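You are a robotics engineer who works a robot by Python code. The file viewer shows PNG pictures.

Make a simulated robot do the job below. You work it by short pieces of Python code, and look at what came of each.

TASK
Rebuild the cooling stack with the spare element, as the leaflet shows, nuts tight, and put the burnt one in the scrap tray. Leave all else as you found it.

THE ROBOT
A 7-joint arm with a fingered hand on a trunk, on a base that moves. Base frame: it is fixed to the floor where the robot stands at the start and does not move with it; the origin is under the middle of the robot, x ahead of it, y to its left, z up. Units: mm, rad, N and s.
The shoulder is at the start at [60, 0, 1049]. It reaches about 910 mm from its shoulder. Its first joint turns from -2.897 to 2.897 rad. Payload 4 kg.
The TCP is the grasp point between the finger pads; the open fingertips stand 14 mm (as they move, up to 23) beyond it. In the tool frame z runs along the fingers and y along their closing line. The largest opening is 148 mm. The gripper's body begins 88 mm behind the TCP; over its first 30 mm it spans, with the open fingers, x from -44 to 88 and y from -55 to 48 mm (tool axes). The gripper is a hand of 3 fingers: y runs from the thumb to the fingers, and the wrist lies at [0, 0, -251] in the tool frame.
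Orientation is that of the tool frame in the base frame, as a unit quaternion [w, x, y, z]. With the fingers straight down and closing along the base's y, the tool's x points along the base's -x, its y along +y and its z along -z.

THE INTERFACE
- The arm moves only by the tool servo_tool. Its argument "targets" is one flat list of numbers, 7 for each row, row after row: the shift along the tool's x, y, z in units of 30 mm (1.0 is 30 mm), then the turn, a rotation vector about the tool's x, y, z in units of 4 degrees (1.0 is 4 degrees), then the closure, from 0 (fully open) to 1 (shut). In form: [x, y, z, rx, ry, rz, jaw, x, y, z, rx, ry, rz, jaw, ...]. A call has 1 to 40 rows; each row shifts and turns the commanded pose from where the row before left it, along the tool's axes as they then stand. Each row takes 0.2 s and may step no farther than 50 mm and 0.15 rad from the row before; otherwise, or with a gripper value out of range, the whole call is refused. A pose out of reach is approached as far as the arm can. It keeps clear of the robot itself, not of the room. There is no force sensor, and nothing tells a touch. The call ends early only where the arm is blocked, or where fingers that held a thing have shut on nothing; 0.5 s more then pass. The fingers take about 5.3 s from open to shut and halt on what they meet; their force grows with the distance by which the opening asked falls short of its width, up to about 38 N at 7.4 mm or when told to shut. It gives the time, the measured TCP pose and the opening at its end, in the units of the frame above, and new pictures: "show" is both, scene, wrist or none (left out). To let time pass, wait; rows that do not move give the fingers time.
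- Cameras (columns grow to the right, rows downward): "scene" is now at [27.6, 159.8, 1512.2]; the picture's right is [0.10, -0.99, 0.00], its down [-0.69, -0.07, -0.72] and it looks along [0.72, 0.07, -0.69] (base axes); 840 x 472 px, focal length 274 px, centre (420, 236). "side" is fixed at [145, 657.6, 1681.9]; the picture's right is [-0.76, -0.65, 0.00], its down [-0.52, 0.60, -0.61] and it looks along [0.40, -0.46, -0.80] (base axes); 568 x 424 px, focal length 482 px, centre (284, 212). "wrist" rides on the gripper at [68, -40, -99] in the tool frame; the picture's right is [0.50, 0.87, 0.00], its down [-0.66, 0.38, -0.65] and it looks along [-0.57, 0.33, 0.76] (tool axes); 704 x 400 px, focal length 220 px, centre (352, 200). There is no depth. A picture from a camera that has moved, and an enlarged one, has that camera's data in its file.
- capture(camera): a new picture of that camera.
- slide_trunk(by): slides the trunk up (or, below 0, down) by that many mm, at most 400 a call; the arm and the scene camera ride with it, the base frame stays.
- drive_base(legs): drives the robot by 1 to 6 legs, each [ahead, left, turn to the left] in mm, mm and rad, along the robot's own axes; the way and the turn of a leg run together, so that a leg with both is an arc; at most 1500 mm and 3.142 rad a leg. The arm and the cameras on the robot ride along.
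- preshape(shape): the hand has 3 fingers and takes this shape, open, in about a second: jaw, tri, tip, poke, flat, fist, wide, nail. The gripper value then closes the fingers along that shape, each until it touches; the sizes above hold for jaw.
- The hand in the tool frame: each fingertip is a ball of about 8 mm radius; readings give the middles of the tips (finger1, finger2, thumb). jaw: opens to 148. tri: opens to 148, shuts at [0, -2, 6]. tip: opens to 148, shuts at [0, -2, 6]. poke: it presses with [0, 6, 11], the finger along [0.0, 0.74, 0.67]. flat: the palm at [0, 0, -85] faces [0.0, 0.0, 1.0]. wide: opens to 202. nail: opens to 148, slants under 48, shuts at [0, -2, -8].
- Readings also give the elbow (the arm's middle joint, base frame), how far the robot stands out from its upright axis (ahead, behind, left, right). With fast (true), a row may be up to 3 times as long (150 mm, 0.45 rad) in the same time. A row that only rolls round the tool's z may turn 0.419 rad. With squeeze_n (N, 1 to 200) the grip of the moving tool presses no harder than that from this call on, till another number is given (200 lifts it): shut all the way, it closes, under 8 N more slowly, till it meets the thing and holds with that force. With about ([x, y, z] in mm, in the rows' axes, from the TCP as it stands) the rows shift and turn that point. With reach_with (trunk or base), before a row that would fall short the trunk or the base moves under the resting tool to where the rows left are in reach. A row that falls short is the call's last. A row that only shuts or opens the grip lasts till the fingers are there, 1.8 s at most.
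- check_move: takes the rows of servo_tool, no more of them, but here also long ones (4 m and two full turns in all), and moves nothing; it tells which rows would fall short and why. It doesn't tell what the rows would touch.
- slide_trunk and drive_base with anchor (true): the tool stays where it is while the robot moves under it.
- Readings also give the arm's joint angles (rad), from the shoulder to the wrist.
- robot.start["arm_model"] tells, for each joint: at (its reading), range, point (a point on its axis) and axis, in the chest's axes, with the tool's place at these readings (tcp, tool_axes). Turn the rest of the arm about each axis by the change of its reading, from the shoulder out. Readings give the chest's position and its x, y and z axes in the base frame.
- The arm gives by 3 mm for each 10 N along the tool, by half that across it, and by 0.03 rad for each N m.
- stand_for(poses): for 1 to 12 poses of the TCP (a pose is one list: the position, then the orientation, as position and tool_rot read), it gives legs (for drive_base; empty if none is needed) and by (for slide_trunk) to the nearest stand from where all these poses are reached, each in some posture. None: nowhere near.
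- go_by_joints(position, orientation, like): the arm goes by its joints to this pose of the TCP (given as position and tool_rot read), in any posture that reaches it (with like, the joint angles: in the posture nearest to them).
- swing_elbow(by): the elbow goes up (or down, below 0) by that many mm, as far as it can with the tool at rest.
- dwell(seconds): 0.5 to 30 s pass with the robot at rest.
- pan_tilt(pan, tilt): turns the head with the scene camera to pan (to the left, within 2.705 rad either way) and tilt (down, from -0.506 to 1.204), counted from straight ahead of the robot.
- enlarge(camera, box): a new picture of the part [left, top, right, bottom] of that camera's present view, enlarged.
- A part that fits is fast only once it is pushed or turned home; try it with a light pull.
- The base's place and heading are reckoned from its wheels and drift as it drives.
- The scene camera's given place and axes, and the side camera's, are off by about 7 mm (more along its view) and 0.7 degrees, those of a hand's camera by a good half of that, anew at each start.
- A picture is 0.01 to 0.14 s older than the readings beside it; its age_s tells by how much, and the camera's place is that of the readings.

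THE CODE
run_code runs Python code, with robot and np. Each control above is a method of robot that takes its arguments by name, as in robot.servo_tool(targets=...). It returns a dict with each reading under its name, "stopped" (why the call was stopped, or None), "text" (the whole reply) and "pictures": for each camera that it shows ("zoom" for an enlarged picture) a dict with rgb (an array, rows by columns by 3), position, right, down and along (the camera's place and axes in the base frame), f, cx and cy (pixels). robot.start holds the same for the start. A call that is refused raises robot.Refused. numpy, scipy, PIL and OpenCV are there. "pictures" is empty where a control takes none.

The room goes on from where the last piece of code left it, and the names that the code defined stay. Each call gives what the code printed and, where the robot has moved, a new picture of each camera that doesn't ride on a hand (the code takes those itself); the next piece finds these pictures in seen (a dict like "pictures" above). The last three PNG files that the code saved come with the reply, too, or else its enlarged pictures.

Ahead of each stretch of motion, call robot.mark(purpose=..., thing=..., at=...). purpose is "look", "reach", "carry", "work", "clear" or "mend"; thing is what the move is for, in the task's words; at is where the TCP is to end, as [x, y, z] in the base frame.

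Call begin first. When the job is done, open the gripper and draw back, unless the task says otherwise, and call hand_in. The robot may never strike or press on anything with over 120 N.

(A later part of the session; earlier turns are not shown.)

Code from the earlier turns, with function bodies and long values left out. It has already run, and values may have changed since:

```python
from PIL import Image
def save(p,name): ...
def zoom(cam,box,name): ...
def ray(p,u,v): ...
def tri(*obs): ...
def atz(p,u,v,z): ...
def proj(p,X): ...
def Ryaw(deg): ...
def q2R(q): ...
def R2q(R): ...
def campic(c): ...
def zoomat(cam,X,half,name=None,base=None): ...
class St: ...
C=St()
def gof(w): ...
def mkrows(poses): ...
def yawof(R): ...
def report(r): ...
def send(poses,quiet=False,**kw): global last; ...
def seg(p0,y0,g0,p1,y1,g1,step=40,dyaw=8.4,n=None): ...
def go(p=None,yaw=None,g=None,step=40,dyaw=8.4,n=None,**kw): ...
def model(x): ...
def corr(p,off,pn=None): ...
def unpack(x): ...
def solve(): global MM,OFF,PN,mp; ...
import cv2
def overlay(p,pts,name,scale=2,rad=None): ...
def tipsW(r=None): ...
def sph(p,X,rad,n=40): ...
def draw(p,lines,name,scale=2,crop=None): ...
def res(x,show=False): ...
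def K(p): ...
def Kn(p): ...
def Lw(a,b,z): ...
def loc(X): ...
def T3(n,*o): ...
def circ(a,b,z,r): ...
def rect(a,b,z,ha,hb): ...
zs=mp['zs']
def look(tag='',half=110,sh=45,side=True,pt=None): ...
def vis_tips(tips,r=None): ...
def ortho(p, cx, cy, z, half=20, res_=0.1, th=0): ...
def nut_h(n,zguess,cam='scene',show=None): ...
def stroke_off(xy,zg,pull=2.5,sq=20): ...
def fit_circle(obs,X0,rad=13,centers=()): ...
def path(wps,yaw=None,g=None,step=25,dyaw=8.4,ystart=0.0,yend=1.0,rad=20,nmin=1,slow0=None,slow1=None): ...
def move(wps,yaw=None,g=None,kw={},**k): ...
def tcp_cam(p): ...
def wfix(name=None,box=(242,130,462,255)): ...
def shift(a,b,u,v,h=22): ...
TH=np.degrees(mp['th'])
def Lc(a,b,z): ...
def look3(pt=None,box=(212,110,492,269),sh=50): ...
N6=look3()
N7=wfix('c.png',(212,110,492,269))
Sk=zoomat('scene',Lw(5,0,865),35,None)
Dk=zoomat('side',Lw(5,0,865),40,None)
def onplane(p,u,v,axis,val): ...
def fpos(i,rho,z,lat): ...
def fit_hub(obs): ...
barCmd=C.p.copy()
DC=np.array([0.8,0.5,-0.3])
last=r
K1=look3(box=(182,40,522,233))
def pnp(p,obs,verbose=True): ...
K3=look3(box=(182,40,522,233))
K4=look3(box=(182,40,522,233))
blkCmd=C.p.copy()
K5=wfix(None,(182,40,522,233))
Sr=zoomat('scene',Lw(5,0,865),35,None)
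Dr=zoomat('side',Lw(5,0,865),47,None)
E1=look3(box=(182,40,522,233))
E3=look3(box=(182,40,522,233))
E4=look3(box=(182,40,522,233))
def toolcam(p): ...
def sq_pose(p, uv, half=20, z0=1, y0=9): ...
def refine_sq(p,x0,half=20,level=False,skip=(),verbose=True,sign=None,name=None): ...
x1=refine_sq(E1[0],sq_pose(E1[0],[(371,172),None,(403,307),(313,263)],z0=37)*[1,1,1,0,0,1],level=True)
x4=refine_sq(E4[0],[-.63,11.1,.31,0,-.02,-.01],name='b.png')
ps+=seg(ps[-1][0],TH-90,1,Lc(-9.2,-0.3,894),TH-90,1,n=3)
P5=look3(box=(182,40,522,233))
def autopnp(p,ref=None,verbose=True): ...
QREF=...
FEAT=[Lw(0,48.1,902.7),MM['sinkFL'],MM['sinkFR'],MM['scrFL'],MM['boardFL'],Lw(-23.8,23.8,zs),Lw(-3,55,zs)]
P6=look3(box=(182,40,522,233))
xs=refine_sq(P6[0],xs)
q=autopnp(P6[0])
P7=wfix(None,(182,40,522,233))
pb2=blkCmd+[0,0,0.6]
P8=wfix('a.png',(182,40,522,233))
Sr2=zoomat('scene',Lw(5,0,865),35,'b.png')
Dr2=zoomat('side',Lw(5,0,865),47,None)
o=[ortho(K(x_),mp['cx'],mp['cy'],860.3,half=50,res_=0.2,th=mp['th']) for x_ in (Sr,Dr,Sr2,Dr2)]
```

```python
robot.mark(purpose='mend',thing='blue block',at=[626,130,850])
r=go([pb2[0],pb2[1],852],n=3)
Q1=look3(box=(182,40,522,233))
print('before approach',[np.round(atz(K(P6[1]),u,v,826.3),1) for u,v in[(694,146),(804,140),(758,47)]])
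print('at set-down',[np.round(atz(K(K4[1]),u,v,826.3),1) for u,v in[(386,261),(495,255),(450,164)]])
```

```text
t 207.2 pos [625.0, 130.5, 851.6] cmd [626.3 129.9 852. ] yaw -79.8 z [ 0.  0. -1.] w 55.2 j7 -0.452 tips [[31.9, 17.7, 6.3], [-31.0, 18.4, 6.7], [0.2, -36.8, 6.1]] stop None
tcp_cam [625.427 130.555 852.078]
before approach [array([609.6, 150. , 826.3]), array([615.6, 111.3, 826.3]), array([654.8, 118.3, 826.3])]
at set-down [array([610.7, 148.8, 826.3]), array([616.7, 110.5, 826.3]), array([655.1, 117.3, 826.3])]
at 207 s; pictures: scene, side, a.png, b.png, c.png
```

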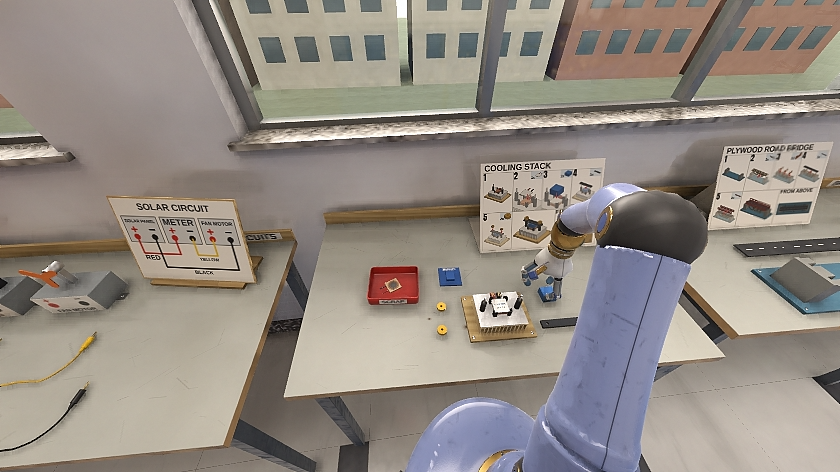

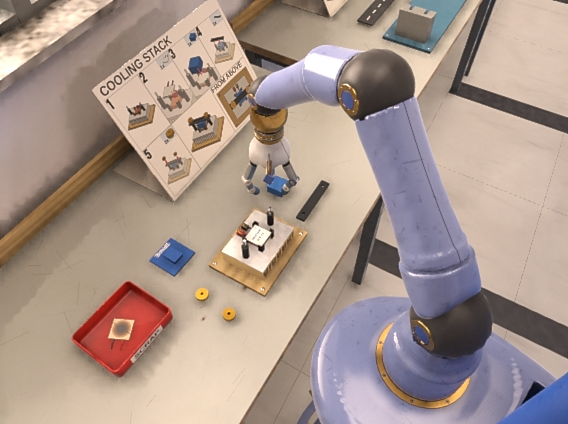

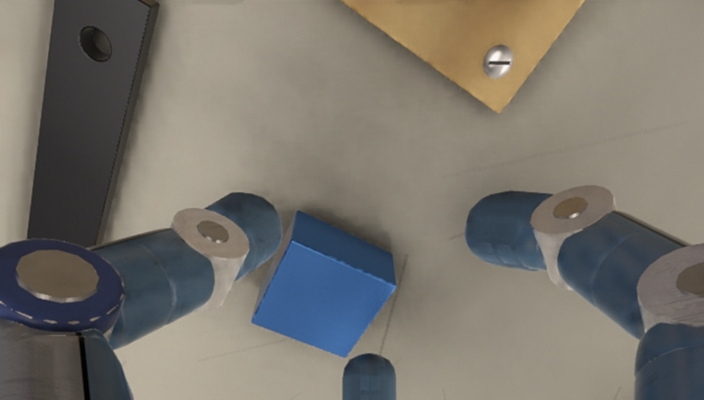

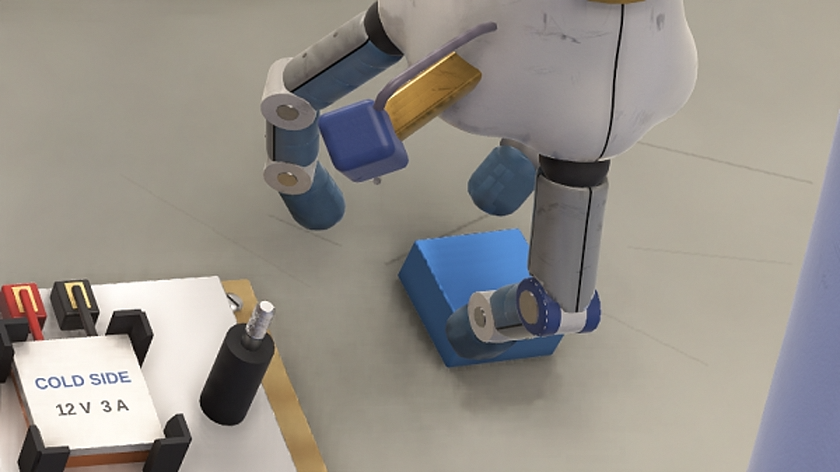

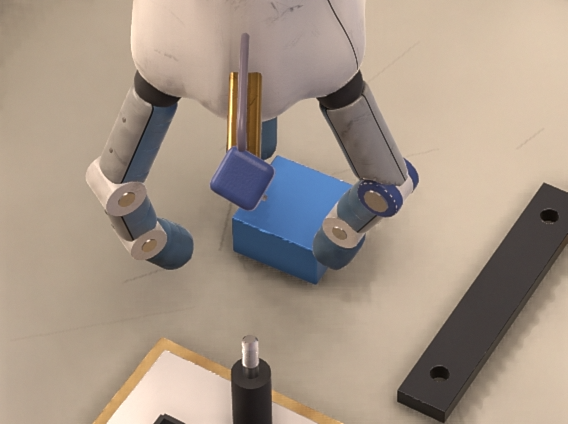

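```python
xb=refine_sq(Q1[0],sq_pose(Q1[0],[(293,240),(395,286),(345,357),(251,319)],half=19.5,z0=25)*[1,1,1,0,0,1],half=19.5,level=True,name='a.png')
t,R=tcp_cam(Q1[0]);cb=t+R@xb[:3];print(cb,yawof(R)-np.degrees(xb[5]))
a,b=[atz(K(Q1[1]),u,v,826.3) for u,v in[(416,240),(520,229)]];c_,d_=[atz(K(Q1[2]),u,v,826.3) for u,v in[(232,220),(277,155)]]
print(a,b,c_,d_,np.degrees(np.arctan2(*(a-b)[1::-1])),np.degrees(np.arctan2(*(c_-d_)[1::-1])))
xk=refine_sq(K3[0],sq_pose(K3[0],[(373,227),(496,292),(414,379),(302,333)],half=19.5,z0=-4),half=19.5,name='b.png')
```

```text
centre [-29.95  -2.19  28.36] rot deg [-0.7  0.9 -2.1] res [-0.4 -0.8  0.4  0.7 -0.8 -0.7  0.8  0.9]
centre [-28.14  -2.91  25.2 ] rot deg [-0.   0.  -2.5] n [30, 30, 30, 28] med 0.2
[627.477 102.346 826.871] -77.31762640882843
[642.967 125.997 826.3  ] [651.241  87.779 826.3  ] [642.109 127.054 826.3  ] [651.54   87.975 826.3  ] 102.215222054759 103.5676346444058
centre [-0.06  7.74 -3.22] rot deg [ 0.3 -0.4 -0.3] res [-0.2 -0.1  0.3 -0.  -0.6 -0.   0.5  0.2]
centre [ 1.23  6.6  -5.69] rot deg [1.7 0.4 0.4] n [30, 30, 30, 27] med 0.13
at 207 s; pictures: a.png, b.png
```

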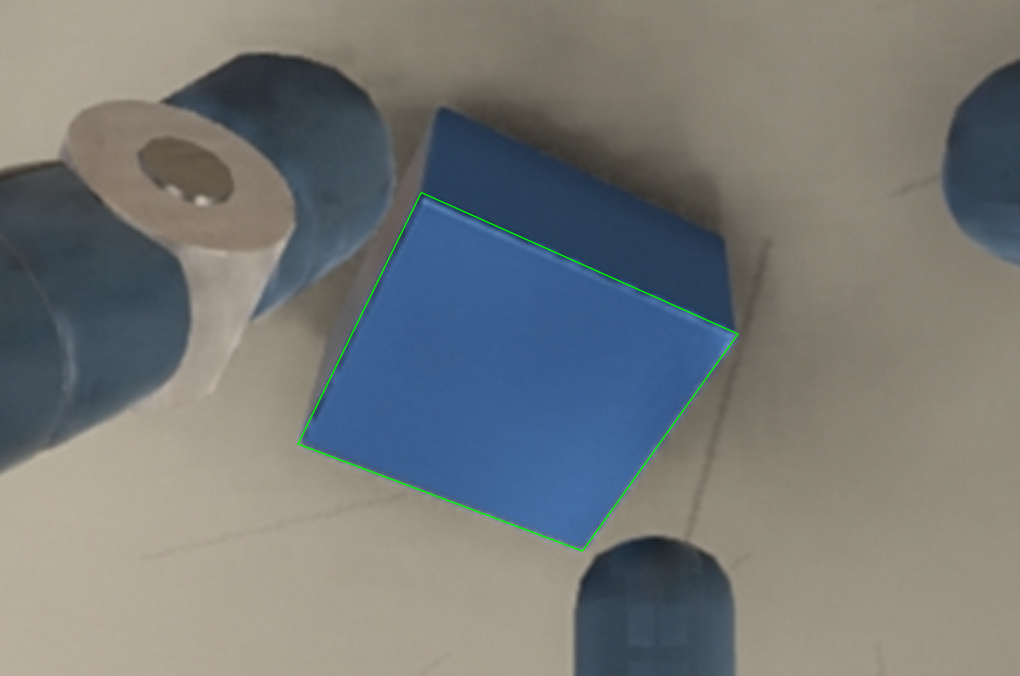

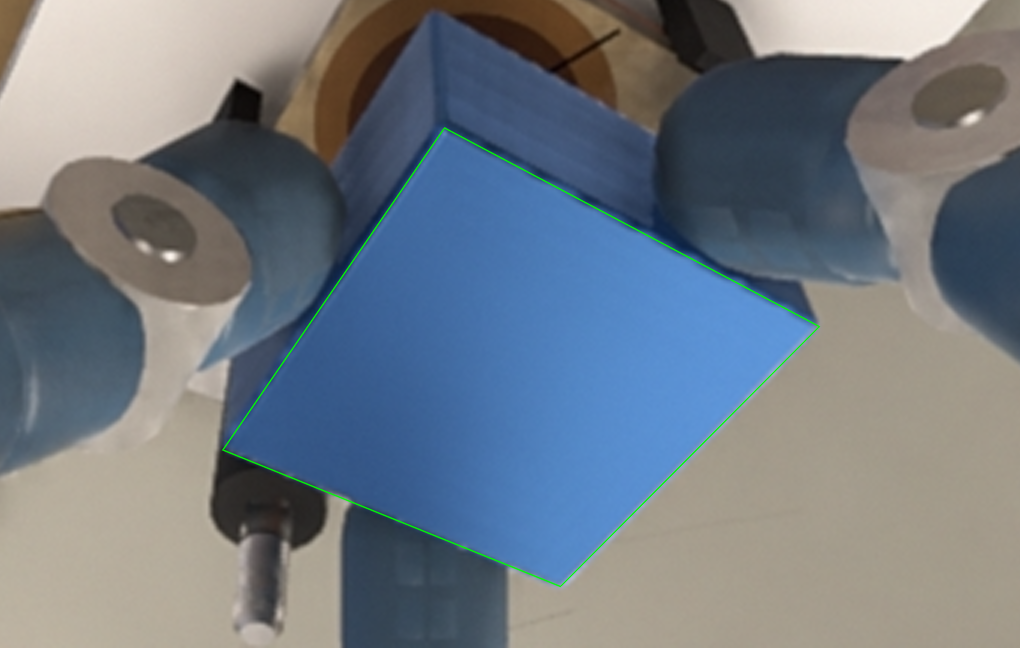

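```python
pb3=np.array([621.8,101.3,823.0])+DC
robot.mark(purpose='reach',thing='blue block',at=pb3.tolist())
top=np.array([pb3[0],pb3[1],848.])
ps=seg(C.p,C.yaw,C.g,top,-77.4,0.58,n=3)+[(top-[0,0,2],Ryaw(-77.4),0.58)]+seg(top-[0,0,2],-77.4,.58,pb3,-77.4,.58,n=4)
r=send(ps);C.yaw=-77.4
w=wfix('a.png',(182,40,522,233)); xb=refine_sq(w,[0,6,-4,0,0,0],half=19.5,level=True)
if abs(xb[0])<2 and abs(xb[1]-6)<2.5 and abs(last['position'][2]-pb3[2])<2:
    r=send([(C.p,C.R,1.0),(C.p,C.R,1.0)],squeeze_n=5)
Q2=look3(box=(182,40,522,233)); xb=refine_sq(Q2[0],xb,half=19.5)
```

```text
t 209.1 pos [622.6, 100.5, 823.6] cmd [622.6 101.8 822.7] yaw -77.5 z [-0.     0.003 -1.   ] w 60.3 j7 -0.546 tips [[33.4, 19.0, 6.2], [-33.8, 19.3, 6.4], [0.6, -38.6, 5.5]] stop None
centre [-1.41  6.03 -2.5 ] rot deg [-0.  -0.  -0.1] n [29, 30, 30, 26] med 0.16
t 211.0 pos [622.6, 100.7, 823.8] cmd [622.6 101.8 822.7] yaw -77.5 z [ 0.001  0.002 -1.   ] w 34.3 j7 -0.546 tips [[25.8, 13.7, 6.5], [-24.9, 13.4, 6.2], [-0.4, -19.9, 5.5]] stop None
tcp_cam [621.01  101.864 823.396]
centre [ 0.07  6.31 -1.77] rot deg [-0.7 -2.1 -0.1] n [18, 30, 9, 29] med 0.23
at 211 s; pictures: scene, side, a.png, b.png, c.png
```

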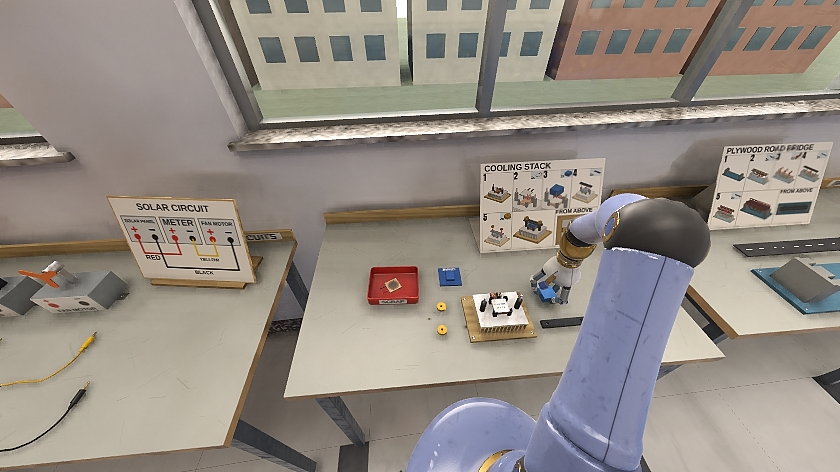

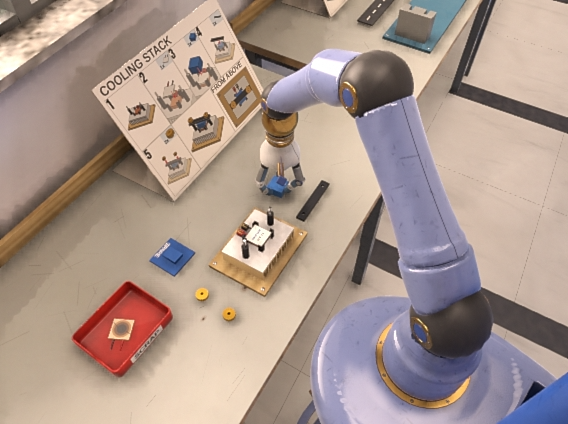

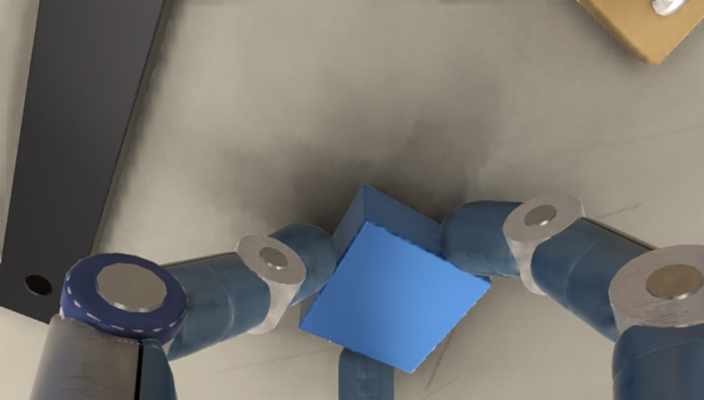

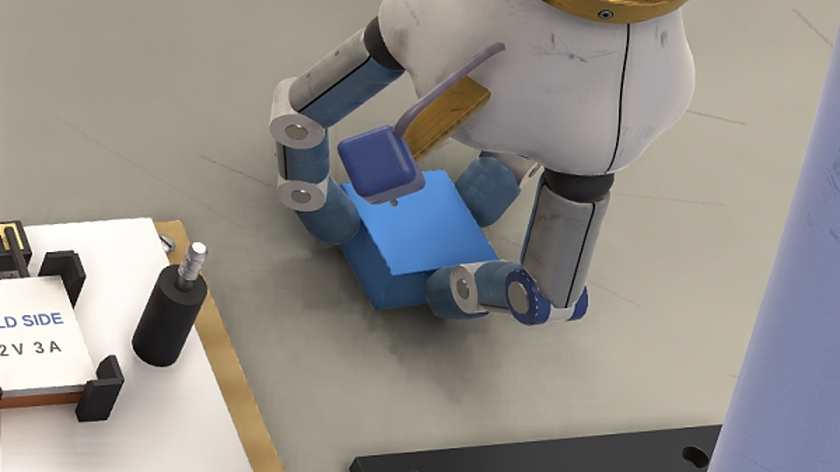

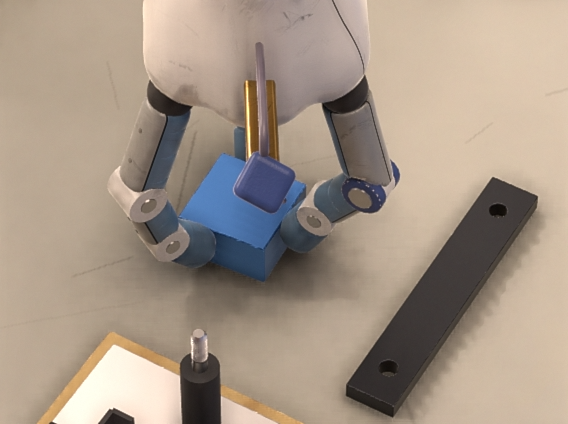

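```python
robot.mark(purpose='carry',thing='blue block',at=Lc(-6.3,0,880.5).tolist())
def over(wps,down,yaw=None,g=None,nd=3,**k):
    """travel, easing to the point above the target, then straight down"""
    ps=path(wps,yaw,g,slow1=8,**k); y=C.yaw if yaw is None else yaw
    ps+=seg(ps[-1][0],y,ps[-1][2],down,y,ps[-1][2],n=nd)
    r=send(ps);C.yaw=y;return r
r=over([[C.p[0],C.p[1],948],Lc(-6.3,-0.3,948),Lc(-6.3,-0.3,932)],Lc(-6.3,-0.3,900),yaw=TH-90,step=32,slow0=8,rad=14)
Q3=look3(box=(182,40,522,233)); xb=refine_sq(Q3[0],[0.3,6.3,-2.5,0,0,0],half=19.5,name='c.png')
q=autopnp(Q3[0]);print('block',loc(q['tcp']+q['Rt']@xb[:3]),loc(last['position']))
```

```text
t 214.8 pos [538.0, 259.0, 900.7] cmd [541.2 258.8 899.7] yaw -79.9 z [ 0.003  0.    -1.   ] w 34.7 j7 -0.18 tips [[25.6, 15.1, 5.6], [-24.9, 14.8, 5.9], [-0.4, -19.9, 5.5]] stop None
tcp_cam [539.273 258.867 900.034]
centre [ 0.63  6.37 -2.78] rot deg [ 2.2  0.8 -1.1] n [30, 30, 30, 26] med 0.16
tcp local [ -7.361   1.008 900.08 ] corr [-0.121  0.51   0.046  0.     0.002  0.001] yaw -79.83946040834455 res [ 0.4  0.5 -0.5 -0.2 -0.4 -0.   0.3 -0.5 -0.  -0.1 -0.   0.1]
block [ -0.987   1.643 902.853] [ -8.56    0.838 900.7  ]
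at 215 s; pictures: scene, side, a.png, b.png, c.png
```

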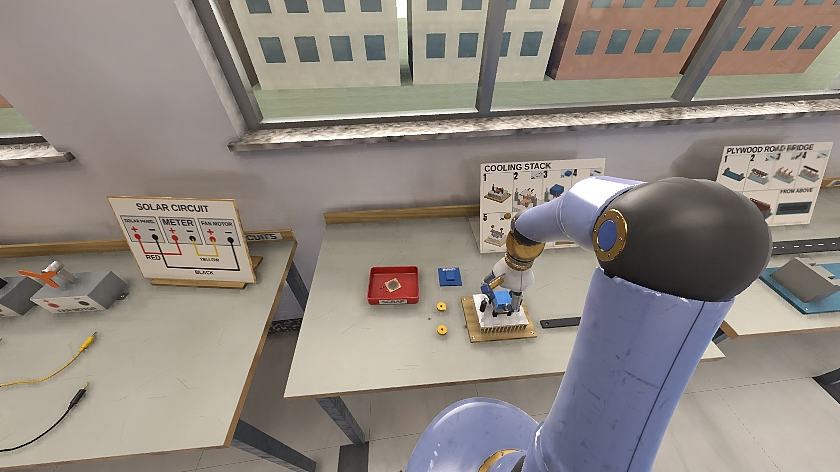

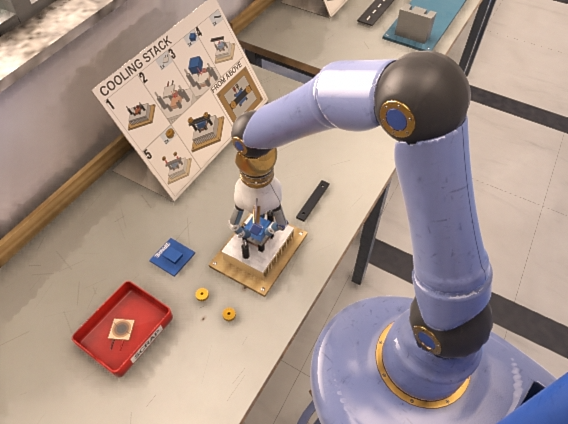

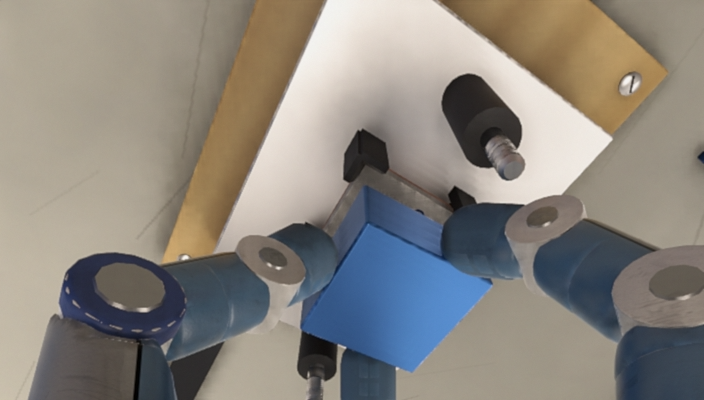

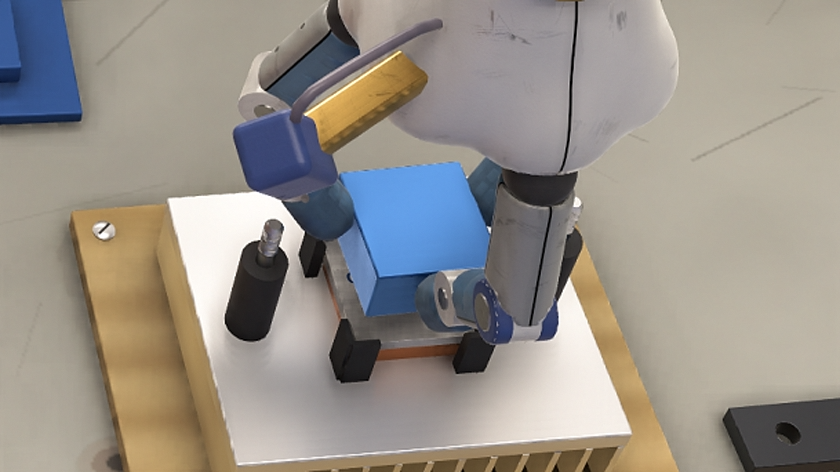

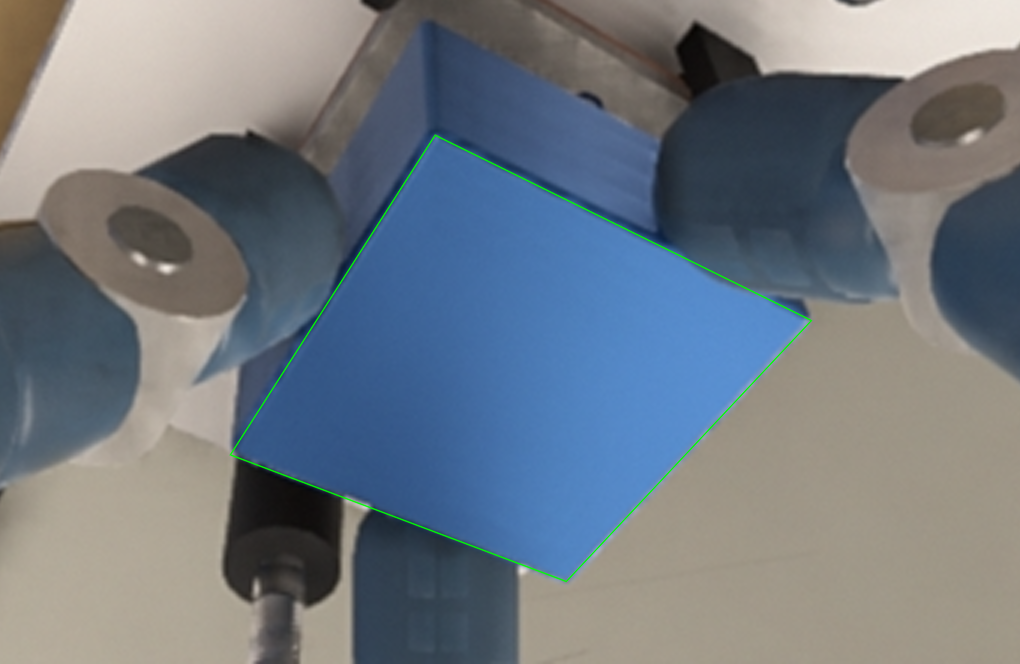

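```python
r=send(seg(C.p,C.yaw,1,Lc(-5.4,-1.2,892),TH-90.8,1,n=2)+seg(Lc(-5.4,-1.2,892),TH-90.8,1,Lc(-5.6,-0.9,880.2),TH-90.8,1,n=4));C.yaw=TH-90.8
Q4=look3(box=(182,40,522,233)); xb=refine_sq(Q4[0],xb,half=19.5)
q=autopnp(Q4[0]);print('block',loc(q['tcp']+q['Rt']@xb[:3]),loc(last['position']))
```

```text
t 216.4 pos [540.3, 257.9, 880.9] cmd [542.  258.3 879.9] yaw -80.3 z [ 0.001  0.002 -1.   ] w 34.3 j7 -0.169 tips [[26.0, 13.9, 4.7], [-23.9, 14.1, 5.0], [0.2, -20.4, 6.1]] stop None
tcp_cam [540.108 257.47  881.112]
centre [ 0.72  5.65 -3.37] rot deg [ 1.   1.  -0.1] n [27, 30, 30, 25] med 0.17
tcp local [ -5.87   -0.598 881.524] corr [ 0.791  0.585  0.411  0.    -0.     0.001] yaw -80.31245943444551 res [ 0.2 -0.2  0.1  0.1  0.4  0.2 -0.5 -0.1]
block [ -0.221   0.083 884.893] [ -6.487  -0.646 880.9  ]
at 216 s; pictures: scene, side, a.png, b.png, c.png
```

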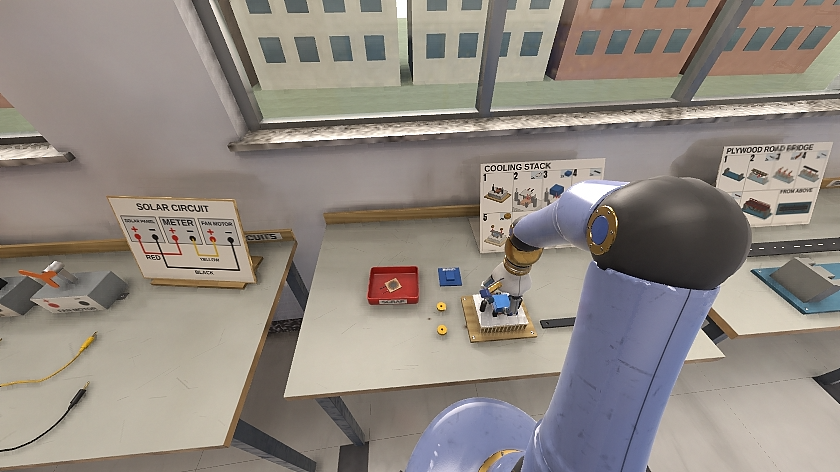

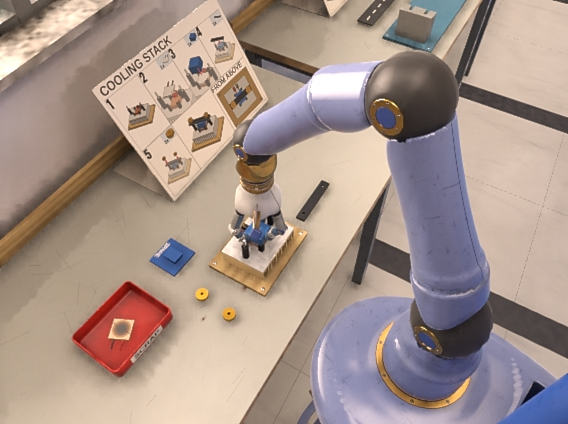

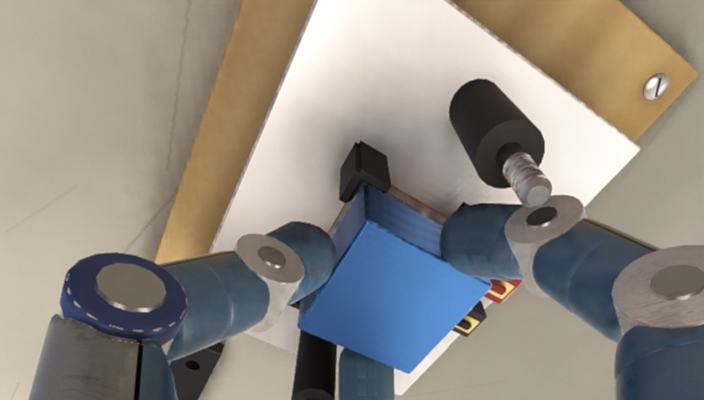

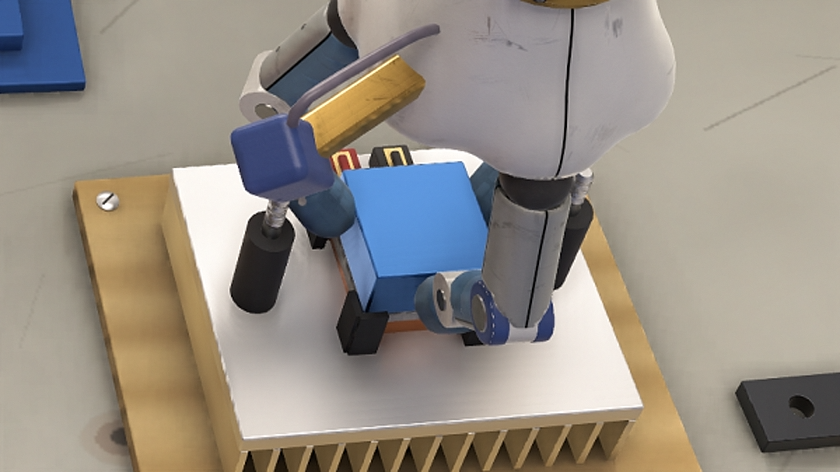

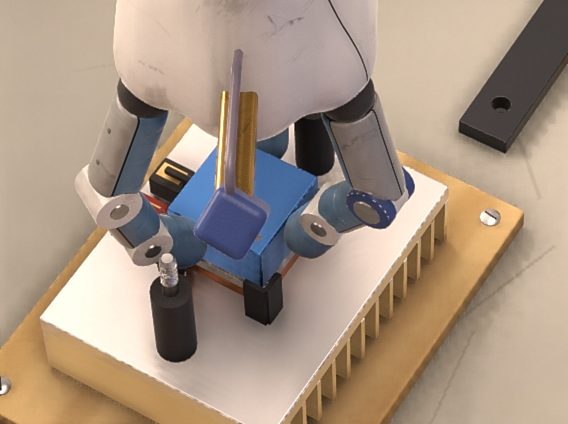

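```python
robot.mark(purpose='clear',thing='blue block',at=Lc(-6,-1,938).tolist())
p=C.p.copy()
r=send([(p,C.R,0.62)]+[(p+[0,0,dz],C.R,0.62) for dz in (9,22,40,58)])
robot.mark(purpose='reach',thing='clamp bar',at=barCmd.tolist())
r=robot.preshape(shape='nail');last=r;C.g=0.0
r=over([[barCmd[0],barCmd[1],930],barCmd+[0,0,35]],barCmd+[0,0,14],yaw=TH-90,g=0.68,nd=2,step=20,rad=40,nmin=17)
R1=look3()
Sk2=zoomat('scene',Lw(5,0,865),35,None); Dk2=zoomat('side',Lw(5,0,865),40,None)
o=[ortho(K(x_),mp['cx'],mp['cy'],883.3,half=50,res_=0.2,th=mp['th']) for x_ in (Sk,Dk,Sk2,Dk2)]
Image.fromarray(np.vstack([np.hstack(o[:2]),np.hstack(o[2:])])).save('c.png')
```

```text
t 218.8 pos [539.8, 258.4, 939.0] cmd [542.  258.3 937.9] yaw -80.3 z [ 0.001  0.002 -1.   ] w 55.5 j7 -0.187 tips [[31.6, 18.4, 6.0], [-31.2, 17.5, 5.4], [-0.5, -35.8, 6.4]] stop None
t 223.9 pos [547.8, 76.5, 813.1] cmd [549.4  77.4 813.2] yaw -80.0 z [-0.002  0.004 -1.   ] w 47.5 j7 -0.62 tips [[25.2, 14.9, -9.4], [-25.2, 14.9, -9.1], [0.1, -32.5, -7.0]] stop None
tcp_cam [547.288  77.657 813.463]
at 224 s; pictures: scene, side, a.png, b.png, c.png
```

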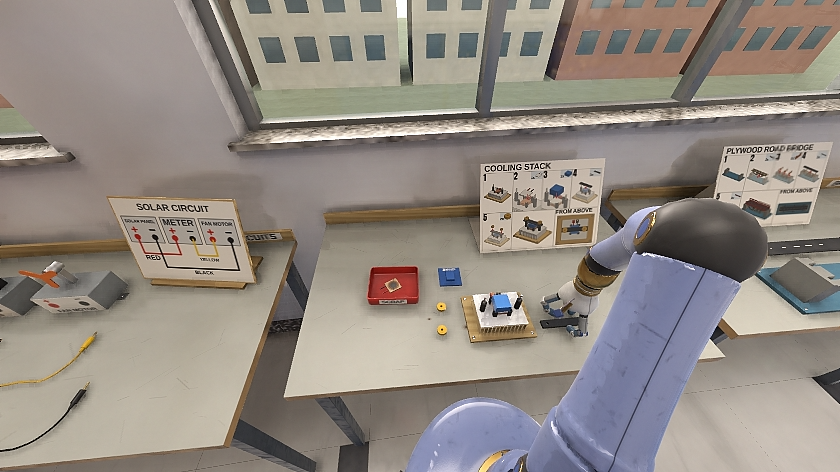

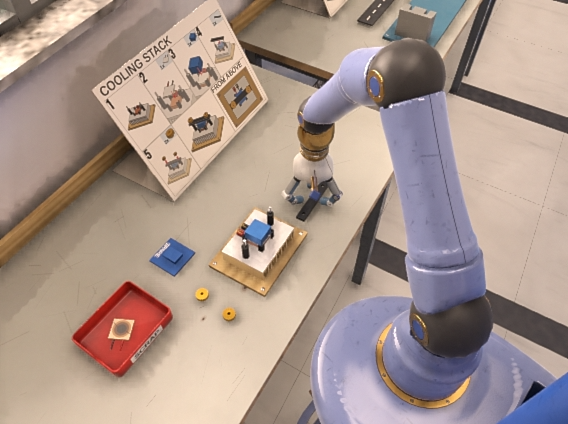

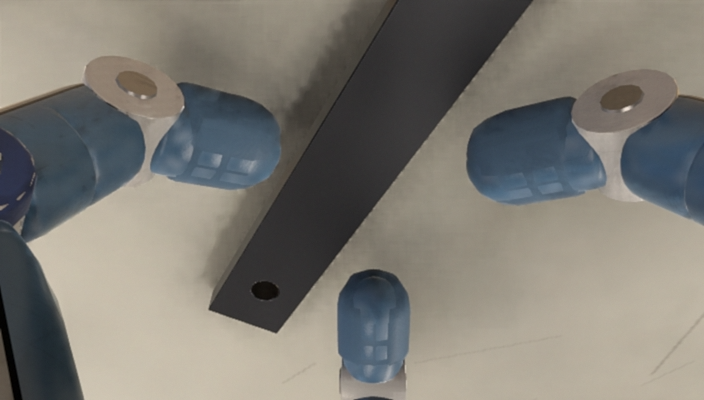

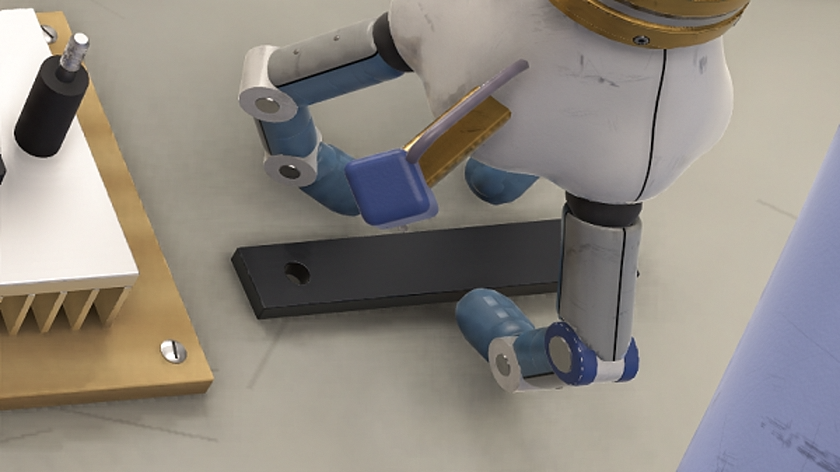

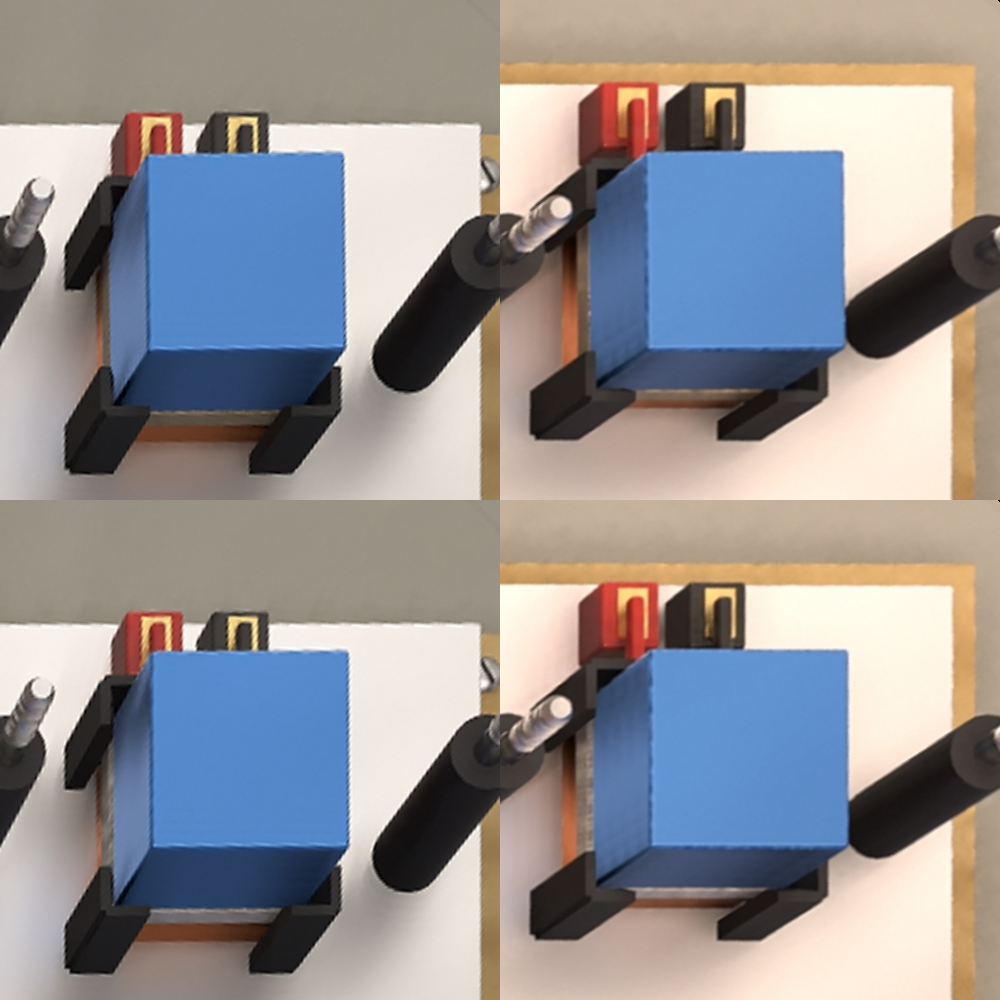

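```python
p=barCmd+[0,-0.3,-0.6]
r=send(seg(C.p,C.yaw,C.g,p,C.yaw,0.68,n=3))
w=wfix('a.png',(212,110,492,269));d=shift(N7,w,259,328,14);print(d,tcp_cam(w)[0])
if np.abs(d[:2]).max()<6:
    r=send([(C.p,C.R,1.0),(C.p,C.R,1.0)],squeeze_n=5)
R2=look3()
for n,(u,v) in dict(hole=(259,328),tht=(300,170),f1t=(445,180)).items(): print(n,shift(N6[0],R2[0],u,v,14))
```

```text
t 224.8 pos [548.8, 76.6, 800.8] cmd [549.4  77.1 798.6] yaw -80.0 z [-0.     0.003 -1.   ] w 48.6 j7 -0.618 tips [[27.5, 16.3, -8.1], [-27.8, 16.8, -9.6], [0.2, -31.7, -8.1]] stop None
[-3.06  0.98  0.98] [548.559  78.292 800.099]
t 226.7 pos [548.8, 78.2, 798.4] cmd [549.4  77.1 798.6] yaw -80.0 z [-0.002  0.004 -1.   ] w 27.3 j7 -0.618 tips [[14.7, 9.7, -8.9], [-15.7, 9.9, -8.9], [0.1, -23.6, -8.4]] stop None
tcp_cam [548.672  76.904 798.55 ]
hole [-5.27  1.18  0.96]
tht [-5.93 -0.3   0.92]
f1t [-6.08 -1.06  0.94]
at 227 s; pictures: scene, side, a.png, b.png, c.png
```

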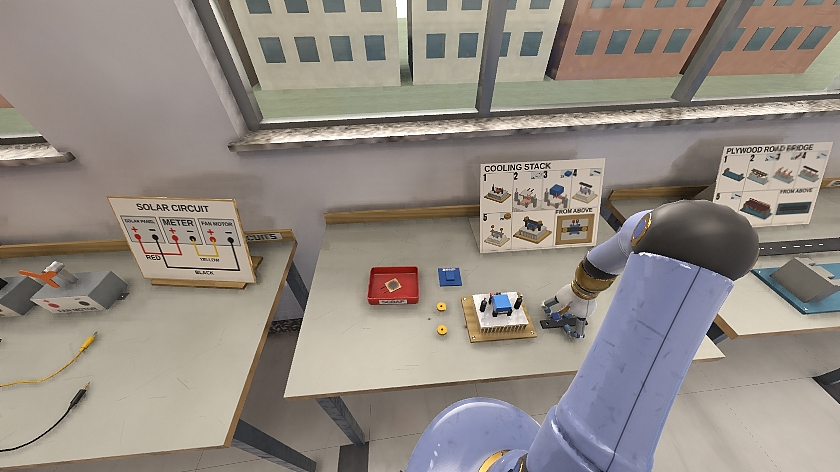

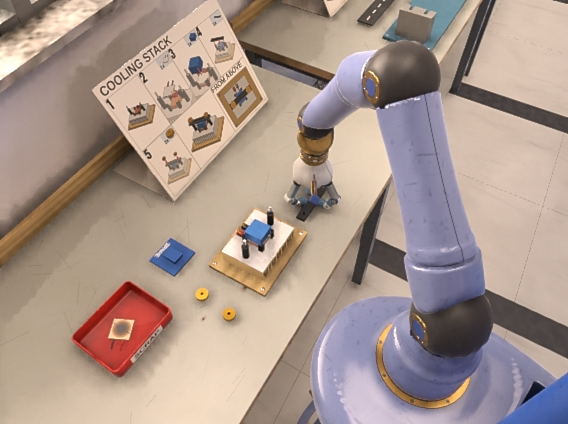

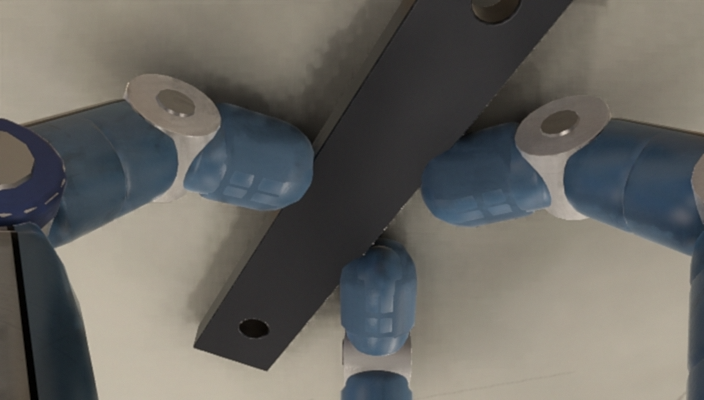

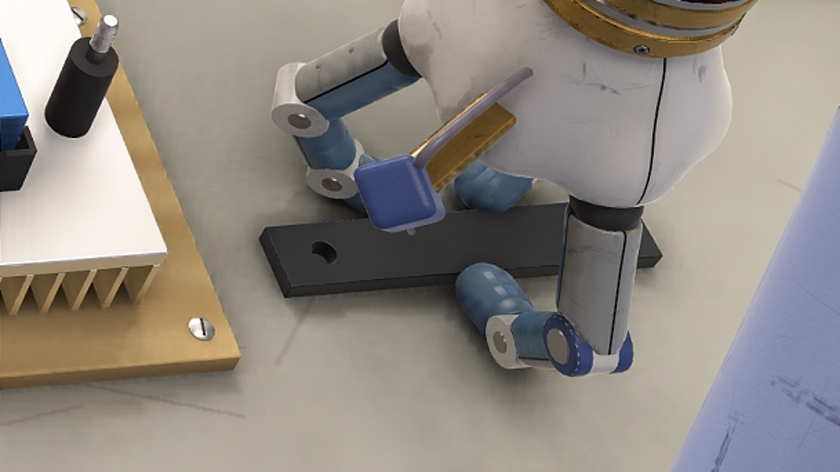

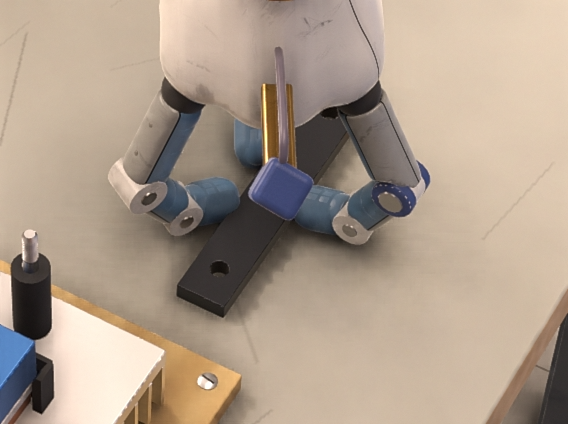

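```python
robot.mark(purpose='carry',thing='clamp bar',at=Lc(7,0,879).tolist())
r=go(C.p+[0,0,14],n=2)
w=wfix('a.png',(212,110,492,269));d=shift(R2[0],w,254,329,14);print(d)
if np.abs(d[:2]).max()<6 and d[2]>0.8 and not r['stopped']:
    r=over([[C.p[0],C.p[1],930],Lc(7.2,0,930),Lc(7.2,0,915)],Lc(7.2,0,904),nd=2,step=28,slow0=10,rad=12)
R3=look3(box=(192,80,512,262));print(loc(last['position']))
```

```text
t 227.6 pos [548.2, 77.4, 812.6] cmd [549.4  77.1 812.6] yaw -80.0 z [-0.002  0.004 -1.   ] w 26.7 j7 -0.618 tips [[14.7, 9.7, -8.9], [-15.7, 9.9, -8.9], [0.1, -23.6, -8.4]] stop None
[ 0.37 -0.22  0.97]
t 231.3 pos [553.5, 263.1, 903.1] cmd [554.5 261.4 903.7] yaw -80.0 z [-0.002  0.004 -1.   ] w 26.3 j7 -0.168 tips [[16.2, 9.9, -9.2], [-15.7, 9.9, -8.9], [-0.4, -24.4, -7.3]] stop None
tcp_cam [553.518 261.039 904.087]
[  7.417   2.176 903.1  ]
at 231 s; pictures: scene, side, a.png, b.png, c.png
```

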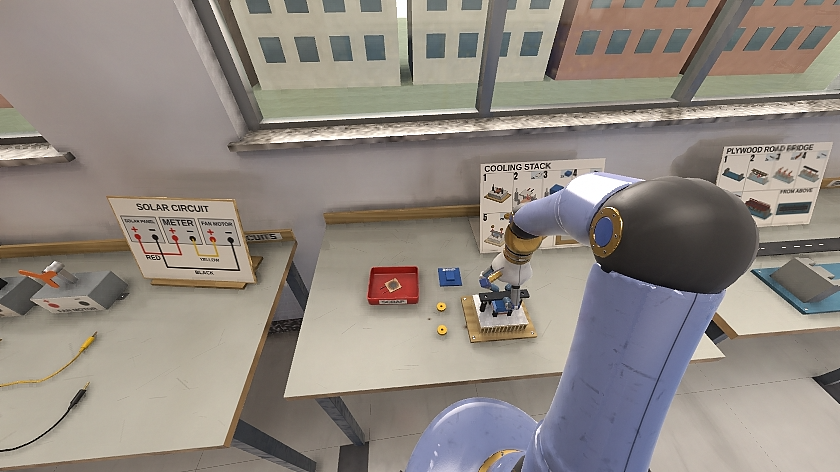

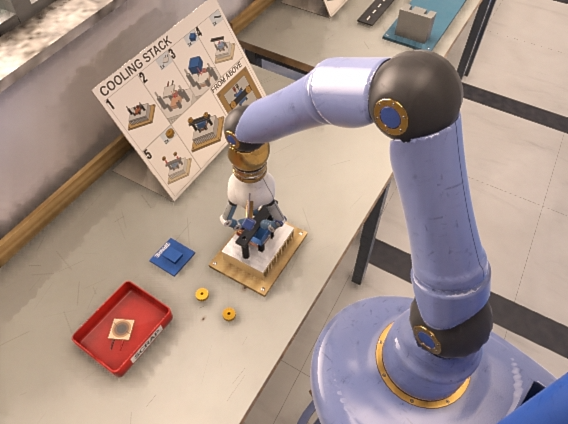

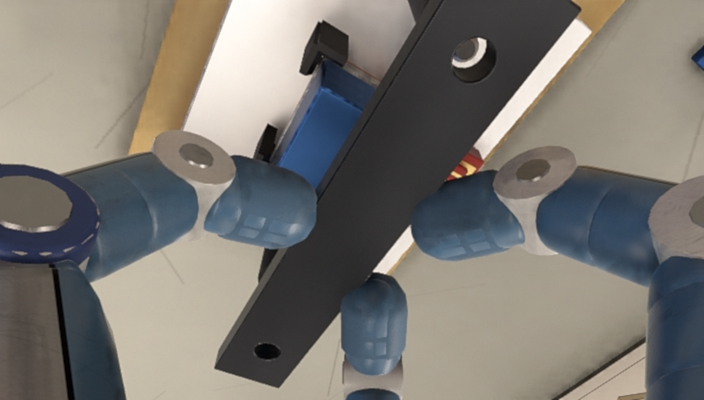

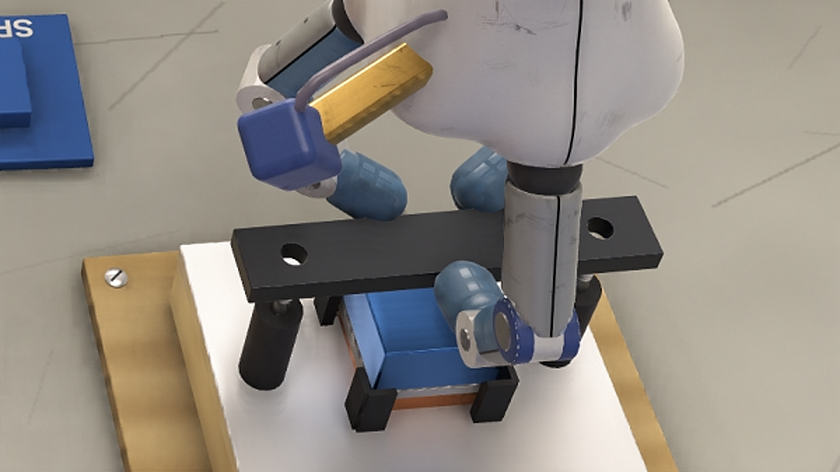

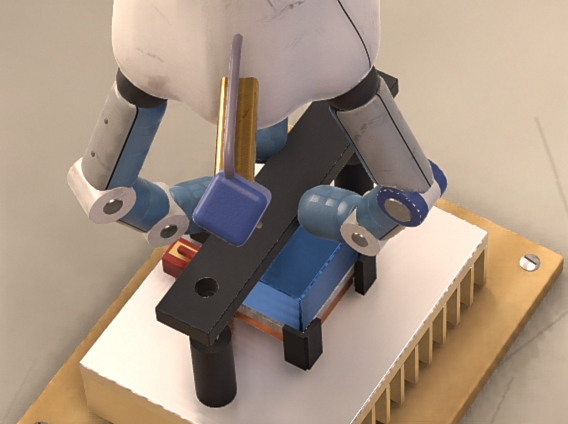

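```python
wf=wfix(None,(182,40,522,233)); q=autopnp(wf)
qq=dict(K(R3[0])); qq.update({k:q[k] for k in('position','right','down','along')})
hl=tri((qq,473,59.5),(K(R3[1]),293.5,254.5),(K(R3[2]),206,286.5));hr=tri((qq,267,351.5),(K(R3[1]),600,228.5))
print(loc(hl[0]),hl[1],loc(hr[0]),hr[1])
for zz in (913.5,914.5,915.5): print(zz,[np.round(loc(atz(p,u,v,zz))[:2],1) for p,u,v in((qq,473,59.5),(K(R3[1]),293.5,254.5),(K(R3[2]),206,286.5),(qq,267,351.5),(K(R3[1]),600,228.5))])
print('stud seen through the hole',loc(atz(qq,464,49,902.7)))
```

```text
tcp local [  7.092   0.983 903.839] corr [-0.13   0.83  -0.248  0.     0.     0.001] yaw -79.81418533026998 res [-0.6 -0.1 -0.1  0.4  0.2 -0.7 -0.4  0.2  0.9  0.1]
[ -0.894  48.642 913.969] [0.2, 0.4, 0.6] [ -0.831 -46.348 915.806] [0.3, 0.3]
913.5 [array([-0.9, 48.6]), array([-1. , 48.8]), array([-0.2, 48. ]), array([  0.3, -49.4]), array([  0.3, -47.3])]
914.5 [array([-1.3, 48.7]), array([-1.6, 49.1]), array([-0.6, 48.5]), array([ -0. , -48.2]), array([ -0.3, -46.8])]
915.5 [array([-1.6, 48.9]), array([-2.3, 49.4]), array([-1. , 49.1]), array([ -0.4, -47. ]), array([ -1. , -46.3])]
stud seen through the hole [  0.075  47.626 902.7  ]
at 231 s; pictures: 551_zoom.png
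```

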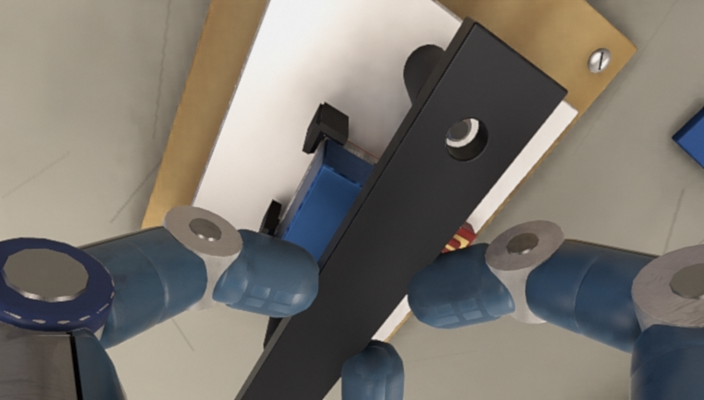

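```python
y2=TH-90.5
r=send(seg(C.p,C.yaw,1,Lc(8.0,-0.7,900),y2,1,n=2)+seg(Lc(8.0,-0.7,900),y2,1,Lc(8.0,-0.5,890),y2,1,n=3));C.yaw=y2
R4=look3(box=(192,80,512,262))
print(shift(R3[0],R4[0],235,355,14),shift(R3[0],R4[0],545,45,14))
```

```text
t 232.6 pos [553.0, 261.3, 890.1] cmd [555.3 261.1 889.7] yaw -80.3 z [-0.002  0.004 -1.   ] w 26.3 j7 -0.154 tips [[16.2, 9.9, -9.2], [-15.7, 9.9, -8.9], [-0.4, -24.4, -7.3]] stop None
tcp_cam [552.873 262.421 891.576]
[-0.01  0.02  1.  ] [ 7.03 -8.96  1.  ]
at 233 s; pictures: scene, side, a.png, b.png, c.png
```

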